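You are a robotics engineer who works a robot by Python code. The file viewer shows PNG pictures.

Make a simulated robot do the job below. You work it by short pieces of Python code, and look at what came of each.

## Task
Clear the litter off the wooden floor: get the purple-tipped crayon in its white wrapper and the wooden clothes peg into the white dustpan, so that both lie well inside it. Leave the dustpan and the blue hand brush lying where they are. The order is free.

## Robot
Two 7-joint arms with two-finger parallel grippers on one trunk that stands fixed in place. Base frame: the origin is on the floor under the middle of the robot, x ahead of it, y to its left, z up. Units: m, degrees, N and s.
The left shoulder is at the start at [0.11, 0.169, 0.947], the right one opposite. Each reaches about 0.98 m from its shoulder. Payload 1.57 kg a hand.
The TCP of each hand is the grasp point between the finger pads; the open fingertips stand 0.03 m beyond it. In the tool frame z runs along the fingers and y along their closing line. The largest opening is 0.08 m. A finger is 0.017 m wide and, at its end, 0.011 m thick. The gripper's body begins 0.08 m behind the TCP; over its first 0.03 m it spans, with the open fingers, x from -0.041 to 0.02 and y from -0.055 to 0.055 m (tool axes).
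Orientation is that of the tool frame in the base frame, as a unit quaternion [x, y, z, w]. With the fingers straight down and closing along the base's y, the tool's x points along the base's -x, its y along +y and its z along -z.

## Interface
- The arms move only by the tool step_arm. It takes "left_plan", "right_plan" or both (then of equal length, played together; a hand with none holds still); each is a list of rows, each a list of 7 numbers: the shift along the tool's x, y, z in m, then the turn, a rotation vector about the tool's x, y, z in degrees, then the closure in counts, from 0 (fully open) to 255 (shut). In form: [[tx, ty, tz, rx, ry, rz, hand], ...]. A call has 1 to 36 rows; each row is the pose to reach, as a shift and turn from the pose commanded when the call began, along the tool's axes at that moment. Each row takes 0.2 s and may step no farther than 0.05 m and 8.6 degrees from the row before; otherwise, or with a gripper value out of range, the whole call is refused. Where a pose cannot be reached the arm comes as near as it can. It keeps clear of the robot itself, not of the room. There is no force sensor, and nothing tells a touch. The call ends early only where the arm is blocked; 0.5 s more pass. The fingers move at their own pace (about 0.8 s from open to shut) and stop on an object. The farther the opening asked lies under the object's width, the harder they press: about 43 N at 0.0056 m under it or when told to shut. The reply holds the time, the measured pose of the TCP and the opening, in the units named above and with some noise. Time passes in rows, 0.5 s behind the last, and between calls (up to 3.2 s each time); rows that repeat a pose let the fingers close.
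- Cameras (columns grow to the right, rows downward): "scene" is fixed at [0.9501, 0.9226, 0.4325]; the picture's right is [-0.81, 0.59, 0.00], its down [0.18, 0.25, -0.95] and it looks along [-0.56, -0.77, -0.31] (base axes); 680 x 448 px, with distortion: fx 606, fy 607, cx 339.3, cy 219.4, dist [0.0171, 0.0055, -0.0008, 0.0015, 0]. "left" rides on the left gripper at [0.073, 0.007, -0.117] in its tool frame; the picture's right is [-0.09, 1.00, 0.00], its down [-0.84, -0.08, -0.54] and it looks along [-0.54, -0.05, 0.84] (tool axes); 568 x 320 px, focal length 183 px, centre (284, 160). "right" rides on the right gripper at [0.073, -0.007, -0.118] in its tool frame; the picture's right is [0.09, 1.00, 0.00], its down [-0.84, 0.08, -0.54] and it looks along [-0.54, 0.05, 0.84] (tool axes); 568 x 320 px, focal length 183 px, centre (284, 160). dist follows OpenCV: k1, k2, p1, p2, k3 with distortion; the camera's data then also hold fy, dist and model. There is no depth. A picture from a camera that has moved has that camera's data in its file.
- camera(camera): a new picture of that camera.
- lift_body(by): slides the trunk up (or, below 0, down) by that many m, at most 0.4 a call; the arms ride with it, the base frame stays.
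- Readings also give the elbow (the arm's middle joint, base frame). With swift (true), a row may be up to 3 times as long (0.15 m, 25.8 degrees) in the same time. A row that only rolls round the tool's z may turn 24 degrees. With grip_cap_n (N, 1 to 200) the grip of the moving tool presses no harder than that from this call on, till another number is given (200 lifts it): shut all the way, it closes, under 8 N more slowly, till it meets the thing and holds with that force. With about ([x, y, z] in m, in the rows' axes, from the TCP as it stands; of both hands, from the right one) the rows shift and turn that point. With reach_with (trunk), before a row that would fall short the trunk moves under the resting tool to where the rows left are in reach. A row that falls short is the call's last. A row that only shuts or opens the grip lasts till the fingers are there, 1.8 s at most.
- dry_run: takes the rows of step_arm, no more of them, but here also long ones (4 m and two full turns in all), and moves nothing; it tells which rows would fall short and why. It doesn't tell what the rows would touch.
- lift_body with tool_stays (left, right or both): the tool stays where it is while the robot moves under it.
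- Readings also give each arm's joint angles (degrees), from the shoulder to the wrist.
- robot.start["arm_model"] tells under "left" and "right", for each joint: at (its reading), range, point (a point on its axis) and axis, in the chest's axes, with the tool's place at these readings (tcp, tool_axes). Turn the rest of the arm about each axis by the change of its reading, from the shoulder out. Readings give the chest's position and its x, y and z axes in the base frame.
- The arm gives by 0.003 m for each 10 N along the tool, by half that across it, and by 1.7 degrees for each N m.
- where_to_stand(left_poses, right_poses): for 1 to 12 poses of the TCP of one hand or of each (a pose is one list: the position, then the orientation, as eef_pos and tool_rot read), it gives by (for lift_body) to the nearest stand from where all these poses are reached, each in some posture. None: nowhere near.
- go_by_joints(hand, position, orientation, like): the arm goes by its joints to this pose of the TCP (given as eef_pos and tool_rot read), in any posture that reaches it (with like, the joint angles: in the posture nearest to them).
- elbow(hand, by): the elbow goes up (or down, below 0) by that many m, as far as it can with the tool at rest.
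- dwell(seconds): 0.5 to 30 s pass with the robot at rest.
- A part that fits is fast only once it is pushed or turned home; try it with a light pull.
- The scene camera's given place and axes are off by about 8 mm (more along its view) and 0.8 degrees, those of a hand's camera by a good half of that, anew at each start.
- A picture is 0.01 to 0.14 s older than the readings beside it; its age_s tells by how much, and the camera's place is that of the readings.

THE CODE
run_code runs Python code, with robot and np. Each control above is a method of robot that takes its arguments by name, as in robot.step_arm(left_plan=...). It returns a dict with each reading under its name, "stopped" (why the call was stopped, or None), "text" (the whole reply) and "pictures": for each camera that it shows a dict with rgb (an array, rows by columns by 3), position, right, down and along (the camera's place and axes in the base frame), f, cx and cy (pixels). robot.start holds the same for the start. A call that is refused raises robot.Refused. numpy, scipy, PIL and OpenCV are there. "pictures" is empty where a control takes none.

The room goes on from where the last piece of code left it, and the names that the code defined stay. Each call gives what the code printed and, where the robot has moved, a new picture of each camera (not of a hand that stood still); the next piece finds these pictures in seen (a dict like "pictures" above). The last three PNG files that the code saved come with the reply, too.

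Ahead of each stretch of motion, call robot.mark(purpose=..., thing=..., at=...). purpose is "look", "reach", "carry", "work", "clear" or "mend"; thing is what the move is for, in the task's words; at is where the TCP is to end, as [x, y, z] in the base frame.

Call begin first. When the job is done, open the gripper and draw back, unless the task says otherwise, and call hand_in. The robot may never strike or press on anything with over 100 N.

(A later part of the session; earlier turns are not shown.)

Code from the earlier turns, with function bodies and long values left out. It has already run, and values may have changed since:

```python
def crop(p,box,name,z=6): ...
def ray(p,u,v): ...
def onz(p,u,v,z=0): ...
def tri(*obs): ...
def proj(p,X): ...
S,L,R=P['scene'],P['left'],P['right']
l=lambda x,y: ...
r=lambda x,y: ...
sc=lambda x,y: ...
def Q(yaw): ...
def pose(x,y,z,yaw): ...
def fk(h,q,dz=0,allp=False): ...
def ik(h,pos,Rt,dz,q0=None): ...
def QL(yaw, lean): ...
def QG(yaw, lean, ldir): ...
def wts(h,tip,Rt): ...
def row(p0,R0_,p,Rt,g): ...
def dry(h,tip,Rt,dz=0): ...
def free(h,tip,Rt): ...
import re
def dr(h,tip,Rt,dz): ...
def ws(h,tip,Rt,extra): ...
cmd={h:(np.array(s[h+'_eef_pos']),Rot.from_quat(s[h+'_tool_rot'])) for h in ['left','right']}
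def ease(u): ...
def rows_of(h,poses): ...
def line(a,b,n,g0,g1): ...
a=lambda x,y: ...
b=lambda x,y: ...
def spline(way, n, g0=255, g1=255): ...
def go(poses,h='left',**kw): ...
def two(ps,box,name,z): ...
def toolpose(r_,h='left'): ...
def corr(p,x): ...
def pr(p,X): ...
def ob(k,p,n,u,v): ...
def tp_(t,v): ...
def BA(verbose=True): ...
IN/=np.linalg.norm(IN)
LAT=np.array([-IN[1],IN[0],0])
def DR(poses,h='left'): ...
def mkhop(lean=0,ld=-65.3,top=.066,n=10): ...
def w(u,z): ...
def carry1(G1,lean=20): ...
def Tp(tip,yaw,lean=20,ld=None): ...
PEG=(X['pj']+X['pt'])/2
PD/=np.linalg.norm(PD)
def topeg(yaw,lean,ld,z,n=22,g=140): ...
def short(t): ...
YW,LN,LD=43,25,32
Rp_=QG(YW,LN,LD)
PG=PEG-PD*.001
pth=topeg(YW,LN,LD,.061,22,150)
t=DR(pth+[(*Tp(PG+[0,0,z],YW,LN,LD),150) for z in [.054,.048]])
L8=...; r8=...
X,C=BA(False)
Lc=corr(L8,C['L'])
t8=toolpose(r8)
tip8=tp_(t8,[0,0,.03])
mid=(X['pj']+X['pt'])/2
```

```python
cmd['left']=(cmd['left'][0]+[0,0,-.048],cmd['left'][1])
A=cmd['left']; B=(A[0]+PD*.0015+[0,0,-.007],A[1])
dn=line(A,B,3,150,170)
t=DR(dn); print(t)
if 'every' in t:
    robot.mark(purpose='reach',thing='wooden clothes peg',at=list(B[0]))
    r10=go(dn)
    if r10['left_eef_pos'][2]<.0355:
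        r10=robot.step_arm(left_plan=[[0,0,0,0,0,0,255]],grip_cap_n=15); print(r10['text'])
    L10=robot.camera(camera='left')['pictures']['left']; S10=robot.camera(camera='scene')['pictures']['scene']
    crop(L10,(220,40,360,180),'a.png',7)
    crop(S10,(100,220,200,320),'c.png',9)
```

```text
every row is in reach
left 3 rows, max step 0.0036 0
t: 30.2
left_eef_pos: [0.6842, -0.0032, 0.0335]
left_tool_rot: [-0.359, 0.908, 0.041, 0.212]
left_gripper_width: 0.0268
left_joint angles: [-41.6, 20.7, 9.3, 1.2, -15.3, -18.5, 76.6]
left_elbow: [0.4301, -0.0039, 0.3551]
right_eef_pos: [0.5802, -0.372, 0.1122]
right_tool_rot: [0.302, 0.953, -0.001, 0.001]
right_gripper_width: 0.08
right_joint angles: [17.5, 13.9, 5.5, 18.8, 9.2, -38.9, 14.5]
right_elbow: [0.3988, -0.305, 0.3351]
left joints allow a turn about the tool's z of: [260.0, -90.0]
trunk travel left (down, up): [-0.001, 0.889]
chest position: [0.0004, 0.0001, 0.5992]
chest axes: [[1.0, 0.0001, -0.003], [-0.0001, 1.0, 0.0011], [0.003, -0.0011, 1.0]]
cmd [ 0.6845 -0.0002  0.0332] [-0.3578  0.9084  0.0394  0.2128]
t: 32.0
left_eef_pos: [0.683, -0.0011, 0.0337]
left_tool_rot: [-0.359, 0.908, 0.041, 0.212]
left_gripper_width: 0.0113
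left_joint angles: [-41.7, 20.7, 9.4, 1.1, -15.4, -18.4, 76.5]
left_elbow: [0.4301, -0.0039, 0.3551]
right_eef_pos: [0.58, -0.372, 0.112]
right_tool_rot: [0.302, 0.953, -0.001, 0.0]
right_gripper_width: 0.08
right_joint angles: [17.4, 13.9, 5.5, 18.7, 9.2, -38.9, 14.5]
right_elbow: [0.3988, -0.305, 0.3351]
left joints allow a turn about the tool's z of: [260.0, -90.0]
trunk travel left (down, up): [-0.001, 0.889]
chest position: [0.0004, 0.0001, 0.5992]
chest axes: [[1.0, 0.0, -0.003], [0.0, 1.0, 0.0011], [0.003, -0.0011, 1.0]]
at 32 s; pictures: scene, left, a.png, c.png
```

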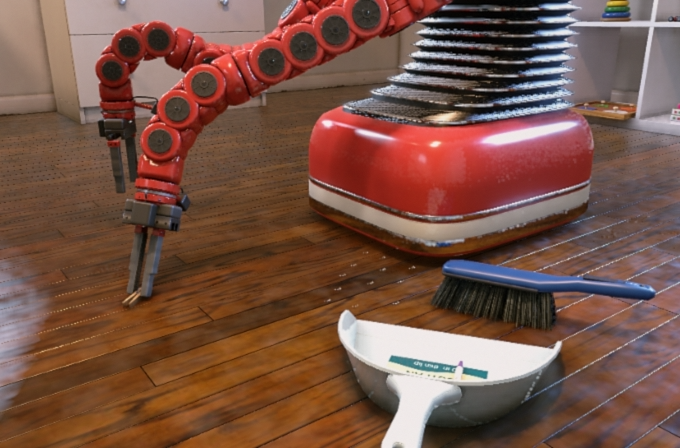

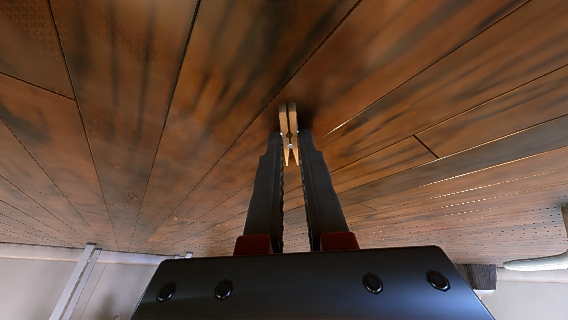

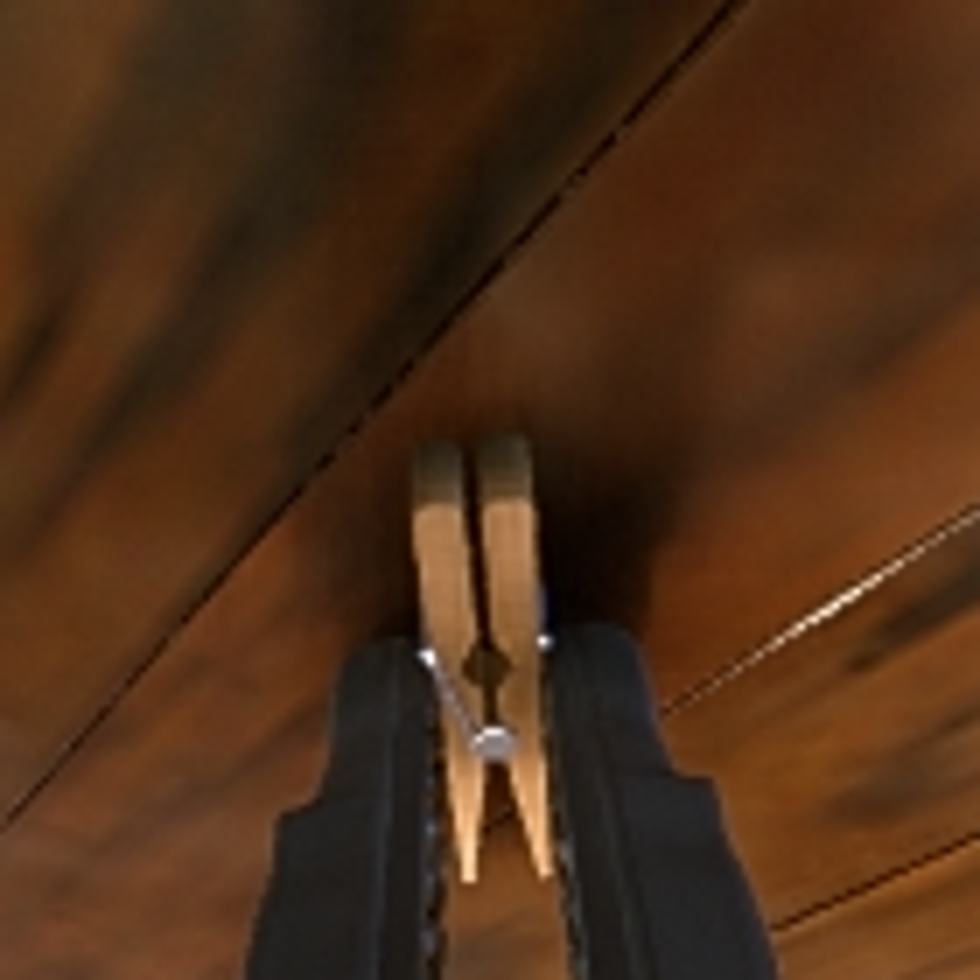

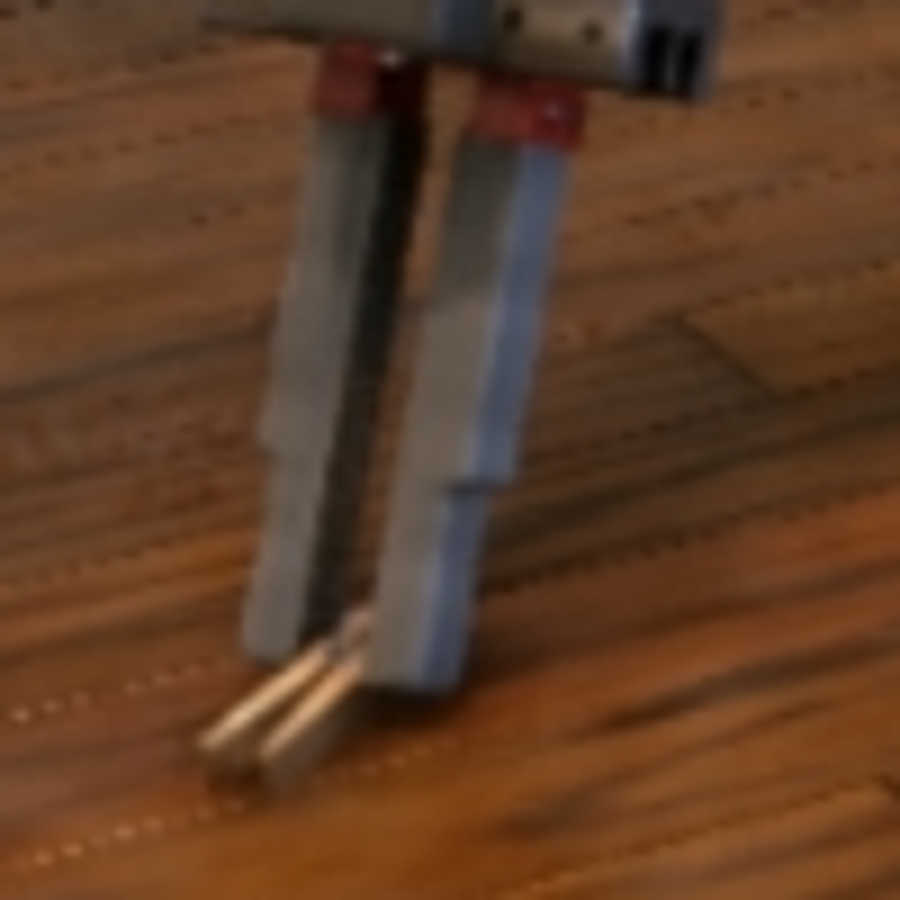

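```python
LC=(X['l1']+X['l2']+X['l3']+X['l4'])/4; LC[2]=0
T2=LC-LAT*.024+IN*.0
A=cmd['left']; tipA=tp_(A,[0,0,.03])
way=[A,Tp(tipA+[-.006,.008,.045],YW,LN,LD),Tp([.655,.11,.098],41,25,33),Tp([.57,.30,.112],37,24.5,35),Tp(T2+[.012,-.032,.092],36,24.5),Tp(T2+[0,0,.045],36,24.5),Tp(T2+[0,0,.012],36,24.5)]
cy=spline(way,24)
t=DR(cy); print(t,T2)
Lq=corr(L,C['L'])
for p in cy: print(tp_(p[:2],[0,0,.03]))
if 'every' in t:
    robot.mark(purpose='carry',thing='wooden clothes peg',at=list(cy[-1][0]))
    r11=go(cy)
    L11=robot.camera(camera='left')['pictures']['left']; S11=robot.camera(camera='scene')['pictures']['scene']
    crop(L11,(130,0,450,220),'a.png',4)
    crop(S11,(330,280,570,430),'c.png',5)
```

```text
left hand would fall short: row 11, 12, 13, 14, 15, 16, 17, 18, 19, 20, 21, 22, 23, 24 (row 11: the arm would meet the robot's body; short by 0.03 m and 1.0 degrees; the last pose is in reach with the trunk moved by 0.05 m; with reach_with the robot looks for a place from which the rows are in reach) [0.5001 0.4387 0.    ]
[0.6949 0.0066 0.0103]
[0.6943 0.0071 0.0176]
[0.6929 0.0088 0.03  ]
[0.6904 0.0128 0.0462]
[0.6857 0.0218 0.0612]
[0.6776 0.0443 0.0769]
[0.6667 0.0771 0.0903]
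[0.655  0.1099 0.098 ]
[0.6431 0.1395 0.1019]
[0.6304 0.1696 0.1052]
[0.617  0.2002 0.1079]
[0.6031 0.2309 0.11  ]
[0.5888 0.2613 0.1113]
[0.5743 0.2913 0.112 ]
[0.5588 0.3213 0.1112]
[0.5411 0.3523 0.1073]
[0.5245 0.3817 0.1008]
[0.5123 0.406  0.0923]
[0.5043 0.4268 0.0738]
[0.5003 0.4381 0.0508]
[0.5001 0.4387 0.0343]
[0.5001 0.4387 0.0228]
[0.5001 0.4387 0.016 ]
[0.5001 0.4387 0.012 ]
at 32 s; pictures: scene
```

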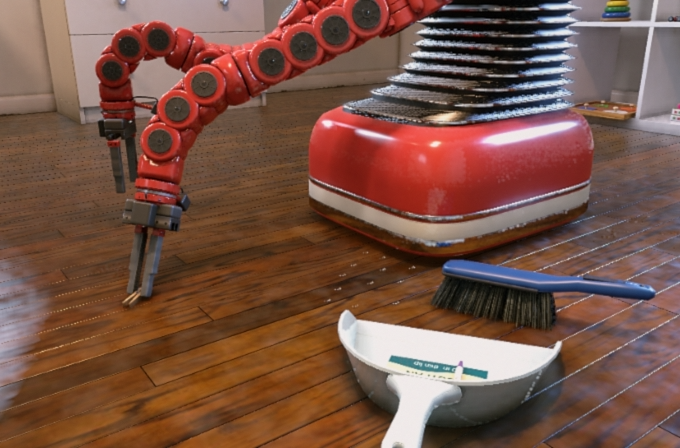

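```python
robot.mark(purpose='carry',thing='wooden clothes peg',at=list(Tp(T2+[0,0,.011],36,24.5)[0]))
r11=robot.lift_body(by=.08); print(r11['text'])
cmd['left']=(cmd['left'][0]+[0,0,.08],cmd['left'][1])
A=cmd['left']
way=[A,Tp([.655,.11,.103],41,25,33),Tp([.57,.30,.112],37,24.5,35),Tp(T2+[.012,-.032,.092],36,24.5),Tp(T2+[0,0,.045],36,24.5),Tp(T2+[0,0,.0125],36,24.5)]
cy=spline(way,21)
t=DR(cy); print(t)
if 'every' in t and r11['left_gripper_width']>.009 and abs(r11['left_eef_pos'][2]-A[0][2])<.003:
    r11=go(cy)
    L11=robot.camera(camera='left')['pictures']['left']; S11=robot.camera(camera='scene')['pictures']['scene']
    crop(L11,(130,0,450,220),'a.png',4)
    crop(S11,(330,280,570,430),'c.png',5)
```

```text
t: 33.7
left_eef_pos: [0.6828, -0.0024, 0.1122]
left_tool_rot: [-0.359, 0.908, 0.041, 0.212]
left_gripper_width: 0.0113
left_joint angles: [-42.0, 20.6, 9.5, 1.2, -15.0, -18.5, 76.4]
left_elbow: [0.4296, -0.007, 0.4331]
right_eef_pos: [0.5811, -0.3725, 0.1914]
right_tool_rot: [0.301, 0.954, 0.0, 0.0]
right_gripper_width: 0.08
right_joint angles: [17.4, 13.9, 5.6, 18.7, 9.3, -38.9, 14.5]
right_elbow: [0.4006, -0.3029, 0.4142]
trunk travel left (down, up): [-0.081, 0.809]
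chest position: [0.0015, -0.0014, 0.6794]
chest axes: [[1.0, -0.0001, -0.003], [0.0001, 1.0, 0.0011], [0.003, -0.0011, 1.0]]
every row is in reach
left 21 rows, max step 0.0375 0.81
t: 39.8
left_eef_pos: [0.4893, 0.4296, 0.0396]
left_tool_rot: [-0.304, 0.929, 0.065, 0.203]
left_gripper_width: 0.0113
left_joint angles: [7.8, 1.7, 18.0, 19.3, 26.4, -20.5, 23.7]
left_elbow: [0.2252, 0.3148, 0.3117]
right_eef_pos: [0.5813, -0.3726, 0.1929]
right_tool_rot: [0.302, 0.953, 0.0, 0.001]
right_gripper_width: 0.08
right_joint angles: [17.3, 13.9, 5.6, 18.6, 9.3, -38.7, 14.4]
right_elbow: [0.3983, -0.3059, 0.4166]
left joints allow a turn about the tool's z of: [290.0, -200.0]
trunk travel left (down, up): [-0.081, 0.809]
chest position: [0.0019, -0.0004, 0.6815]
chest axes: [[1.0, 0.0, -0.0023], [0.0, 1.0, 0.0], [0.0023, 0.0, 1.0]]
cmd [0.49   0.4314 0.0398] [-0.302   0.9294  0.0656  0.2018]
at 40 s; pictures: scene, right, left, a.png, c.png
```

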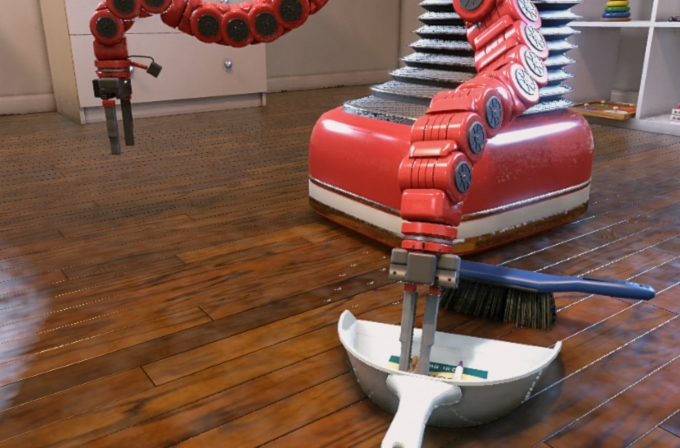

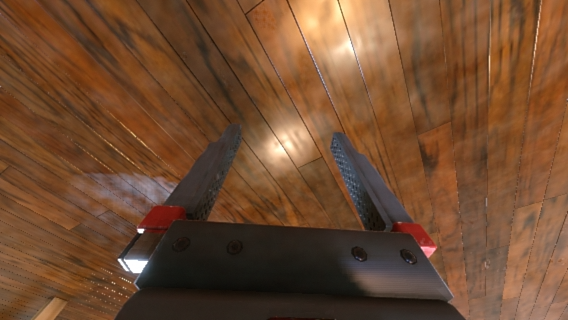

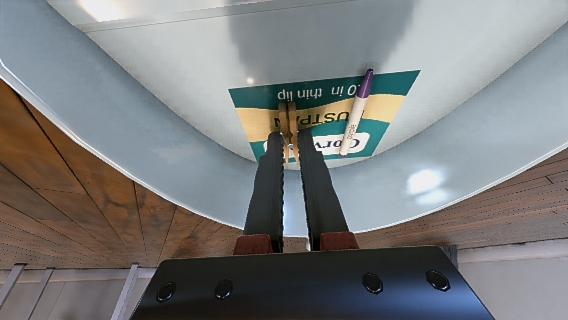

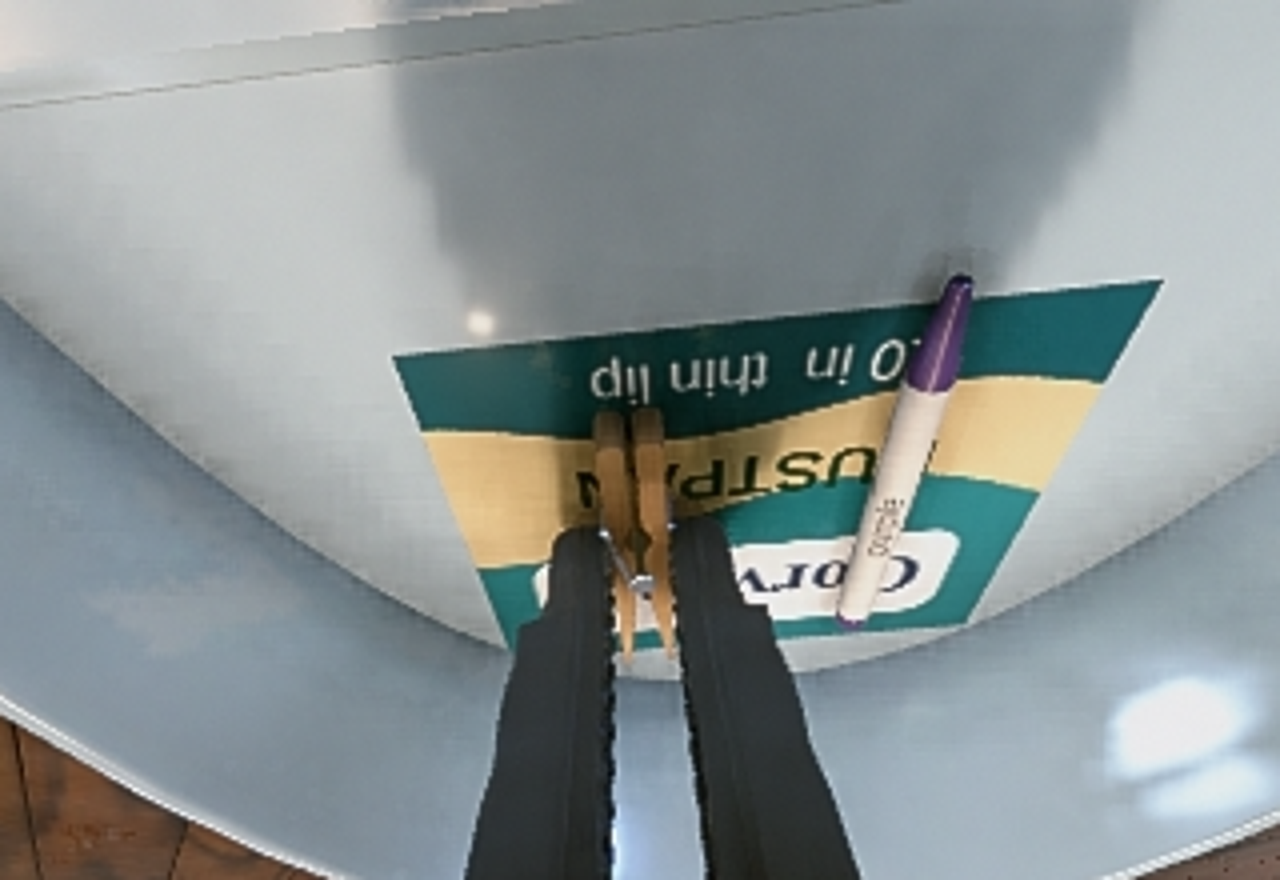

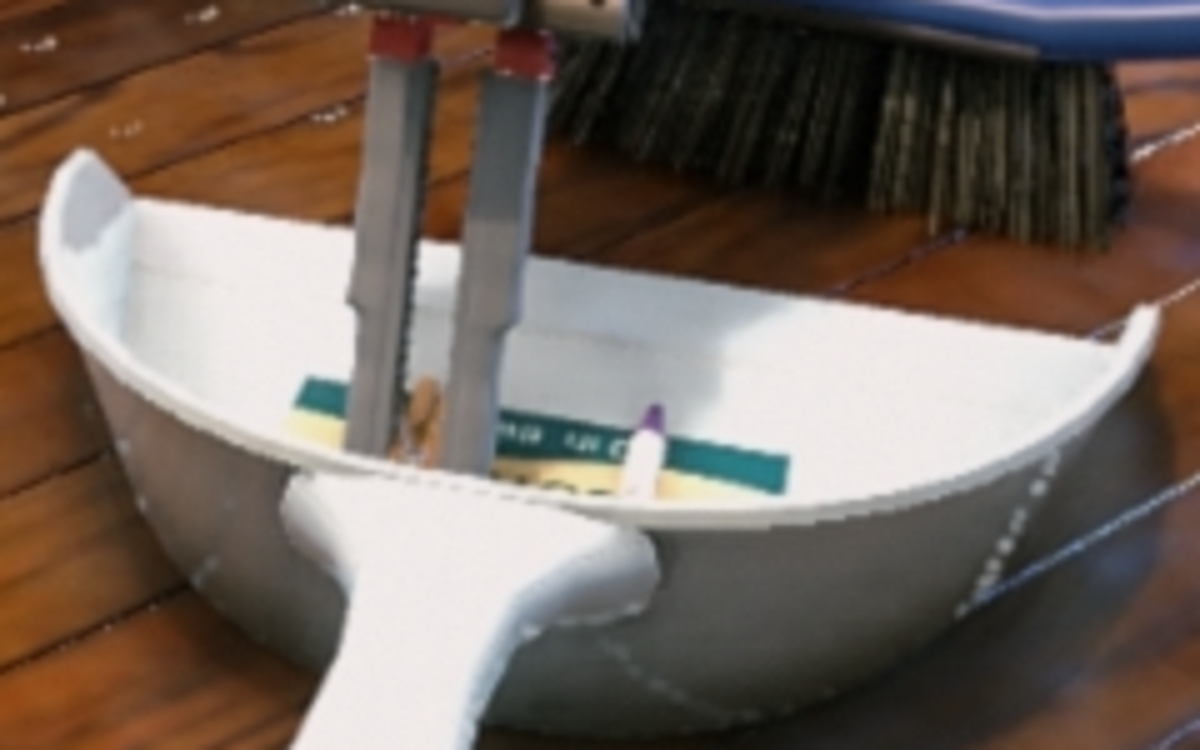

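```python
A=cmd['left']; B=(A[0]+[0,0,-.0025],A[1])
robot.mark(purpose='carry',thing='wooden clothes peg',at=list(B[0]))
r12=go([(B[0],B[1],255)])
tipB=tp_(B,[0,0,.03])
way=[B,Tp(tipB+[0,0,.05]-IN*.004,36,24),Tp(tipB+[0,0,.115]-IN*.012,36,18),Tp(tipB+[0,0,.17]-IN*.02,36,10)]
up=spline(way,10,150,150)
up=[(p,Rr,150 if tp_((p,Rr),[0,0,.03])[2]<.075 else 0) for p,Rr,g in up]
robot.mark(purpose='clear',thing='wooden clothes peg',at=list(up[-1][0]))
r12=go([(B[0],B[1],150)])
t=DR(up); print(t)
if 'every' in t and r12['left_gripper_width']>.025:
    r13=go(up)
L13=robot.camera(camera='left')['pictures']['left']; S13=robot.camera(camera='scene')['pictures']['scene']
crop(L13,(150,0,430,180),'a.png',4)
two([S,S13],(320,245,680,448),'c.png',3)
```

```text
left 1 rows, max step 0.0025 0
t: 40.4
left_eef_pos: [0.4886, 0.4294, 0.0381]
left_tool_rot: [-0.304, 0.929, 0.066, 0.202]
left_gripper_width: 0.0113
left_joint angles: [7.6, 1.7, 17.9, 19.1, 26.3, -20.3, 23.5]
left_elbow: [0.2227, 0.315, 0.3111]
right_eef_pos: [0.5812, -0.3726, 0.1929]
right_tool_rot: [0.302, 0.953, 0.0, 0.001]
right_gripper_width: 0.08
right_joint angles: [17.3, 13.9, 5.6, 18.6, 9.3, -38.7, 14.4]
right_elbow: [0.3983, -0.3059, 0.4166]
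left joints allow a turn about the tool's z of: [290.0, -200.0]
trunk travel left (down, up): [-0.081, 0.809]
chest position: [0.0019, -0.0004, 0.6815]
chest axes: [[1.0, 0.0, -0.0024], [0.0, 1.0, 0.0], [0.0024, 0.0, 1.0]]
cmd [0.49   0.4314 0.0373] [-0.302   0.9294  0.0656  0.2018]
left 1 rows, max step 0 0
t: 40.9
left_eef_pos: [0.4888, 0.4293, 0.0381]
left_tool_rot: [-0.304, 0.929, 0.066, 0.202]
left_gripper_width: 0.0333
left_joint angles: [7.6, 1.8, 17.9, 19.0, 26.3, -20.3, 23.5]
left_elbow: [0.2212, 0.3141, 0.314]
right_eef_pos: [0.5812, -0.3727, 0.1928]
right_tool_rot: [0.302, 0.953, 0.0, 0.001]
right_gripper_width: 0.08
right_joint angles: [17.3, 13.9, 5.6, 18.6, 9.3, -38.7, 14.4]
right_elbow: [0.3983, -0.3059, 0.4166]
left joints allow a turn about the tool's z of: [290.0, -200.0]
trunk travel left (down, up): [-0.081, 0.809]
chest position: [0.0019, -0.0004, 0.6815]
chest axes: [[1.0, 0.0, -0.0023], [0.0, 1.0, 0.0], [0.0023, 0.0, 1.0]]
cmd [0.49   0.4314 0.0373] [-0.302   0.9294  0.0656  0.2018]
every row is in reach
left 10 rows, max step 0.0237 3.14
t: 43.5
left_eef_pos: [0.4784, 0.4224, 0.2089]
left_tool_rot: [-0.307, 0.947, 0.026, 0.084]
left_gripper_width: 0.0797
left_joint angles: [21.4, 6.2, 24.9, 27.2, 51.0, -36.9, 28.5]
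left_elbow: [0.2489, 0.3743, 0.4129]
right_eef_pos: [0.5812, -0.3726, 0.1929]
right_tool_rot: [0.302, 0.953, 0.0, 0.001]
right_gripper_width: 0.08
right_joint angles: [17.3, 13.9, 5.6, 18.6, 9.3, -38.7, 14.4]
right_elbow: [0.4013, -0.3035, 0.4175]
left joints allow a turn about the tool's z of: [200.0, -150.0]
trunk travel left (down, up): [-0.081, 0.809]
chest position: [0.0021, 0.0004, 0.6811]
chest axes: [[1.0, 0.0001, -0.0024], [-0.0001, 1.0, -0.0001], [0.0024, 0.0001, 1.0]]
cmd [0.4797 0.4239 0.2095] [-0.3078  0.9474  0.0269  0.0829]
at 44 s; pictures: scene, left, a.png, c.png
```

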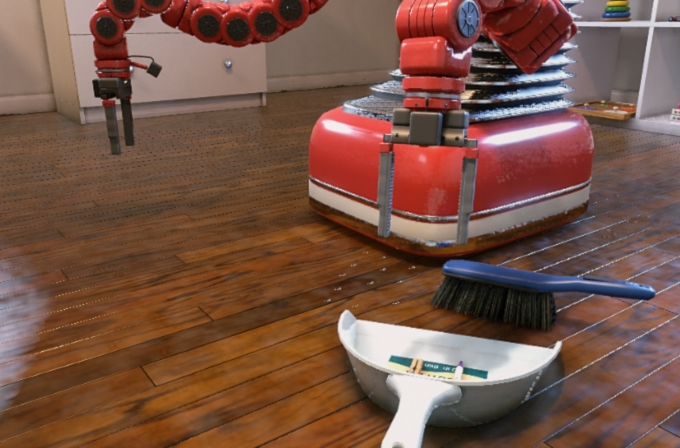

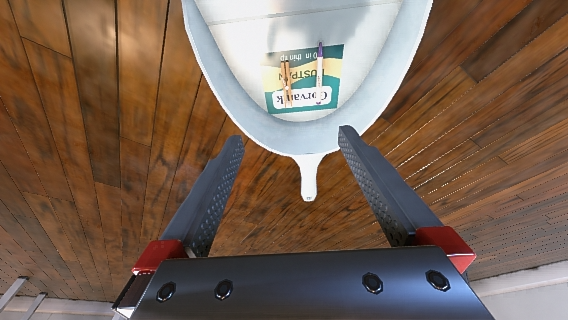

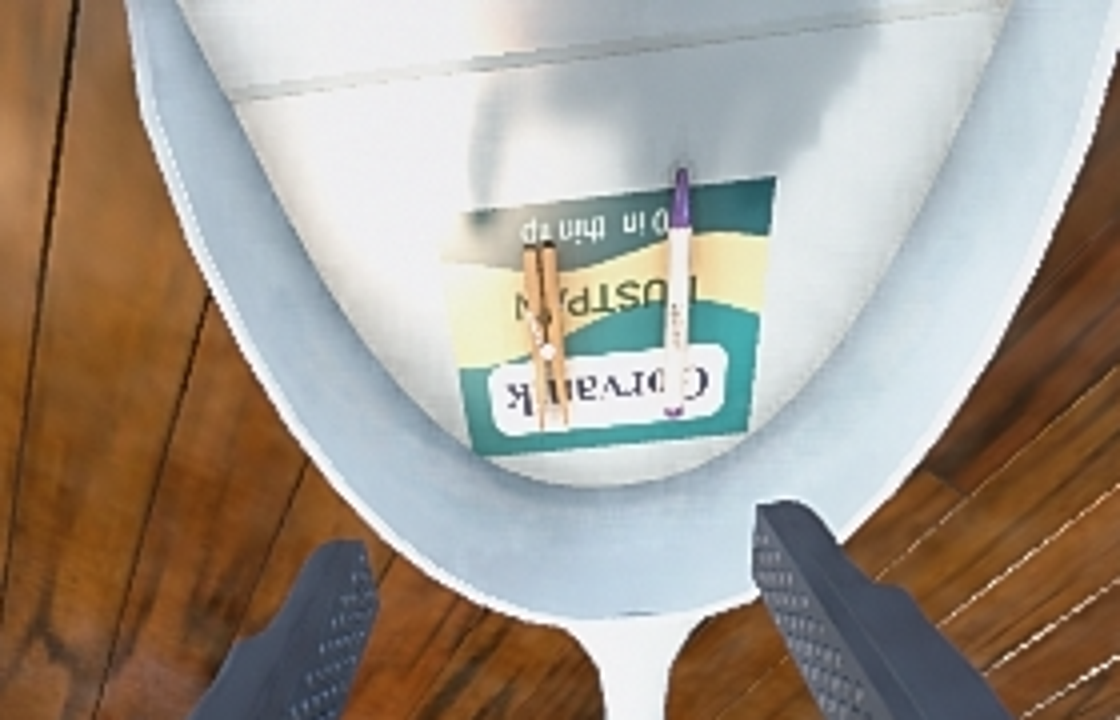

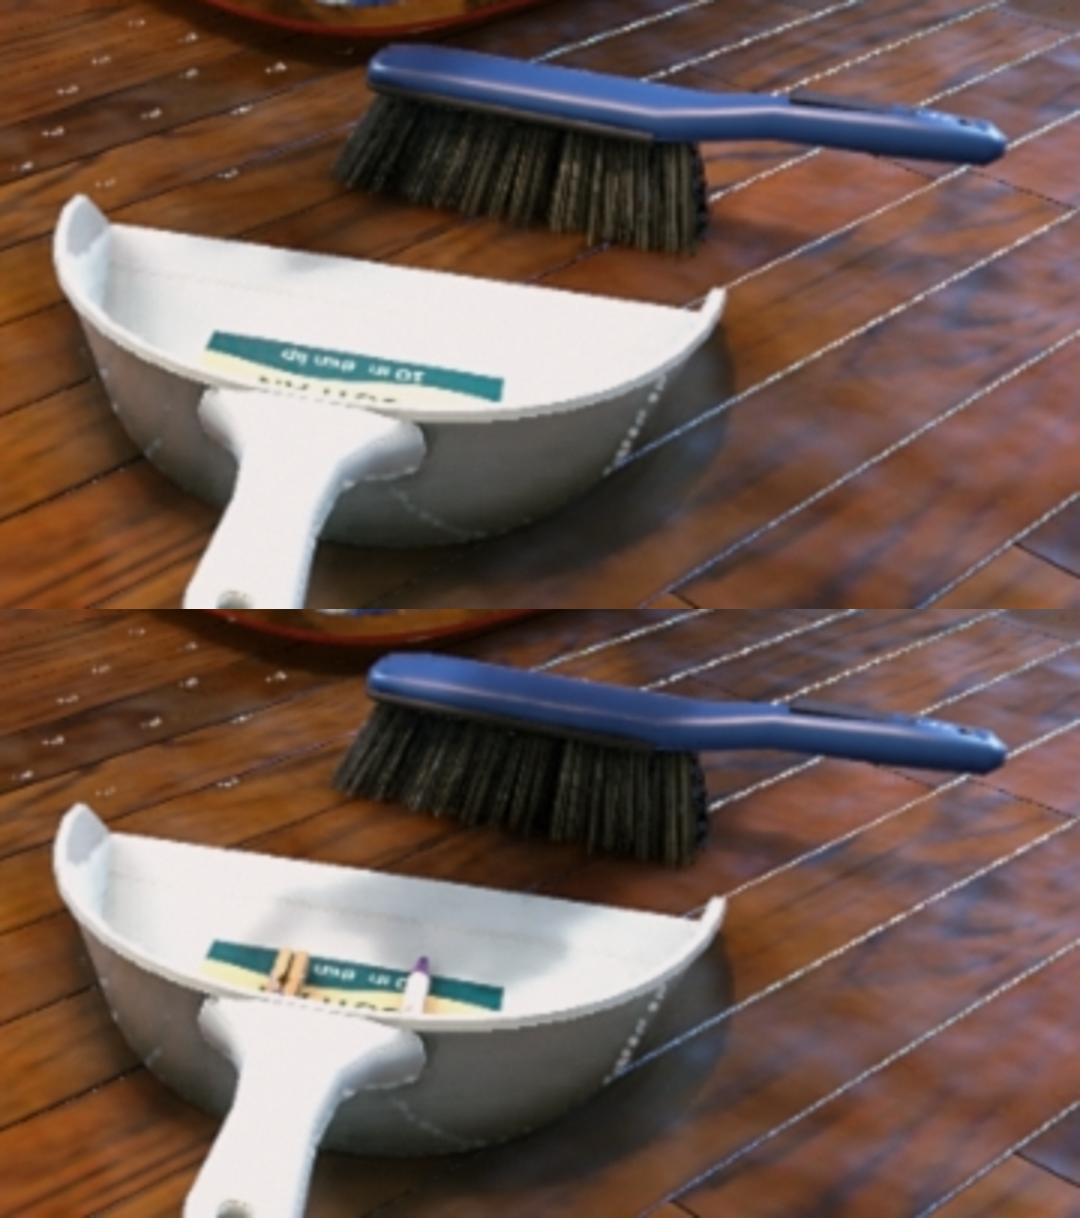

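Request:
hand_in()

```text
Handed in.
```

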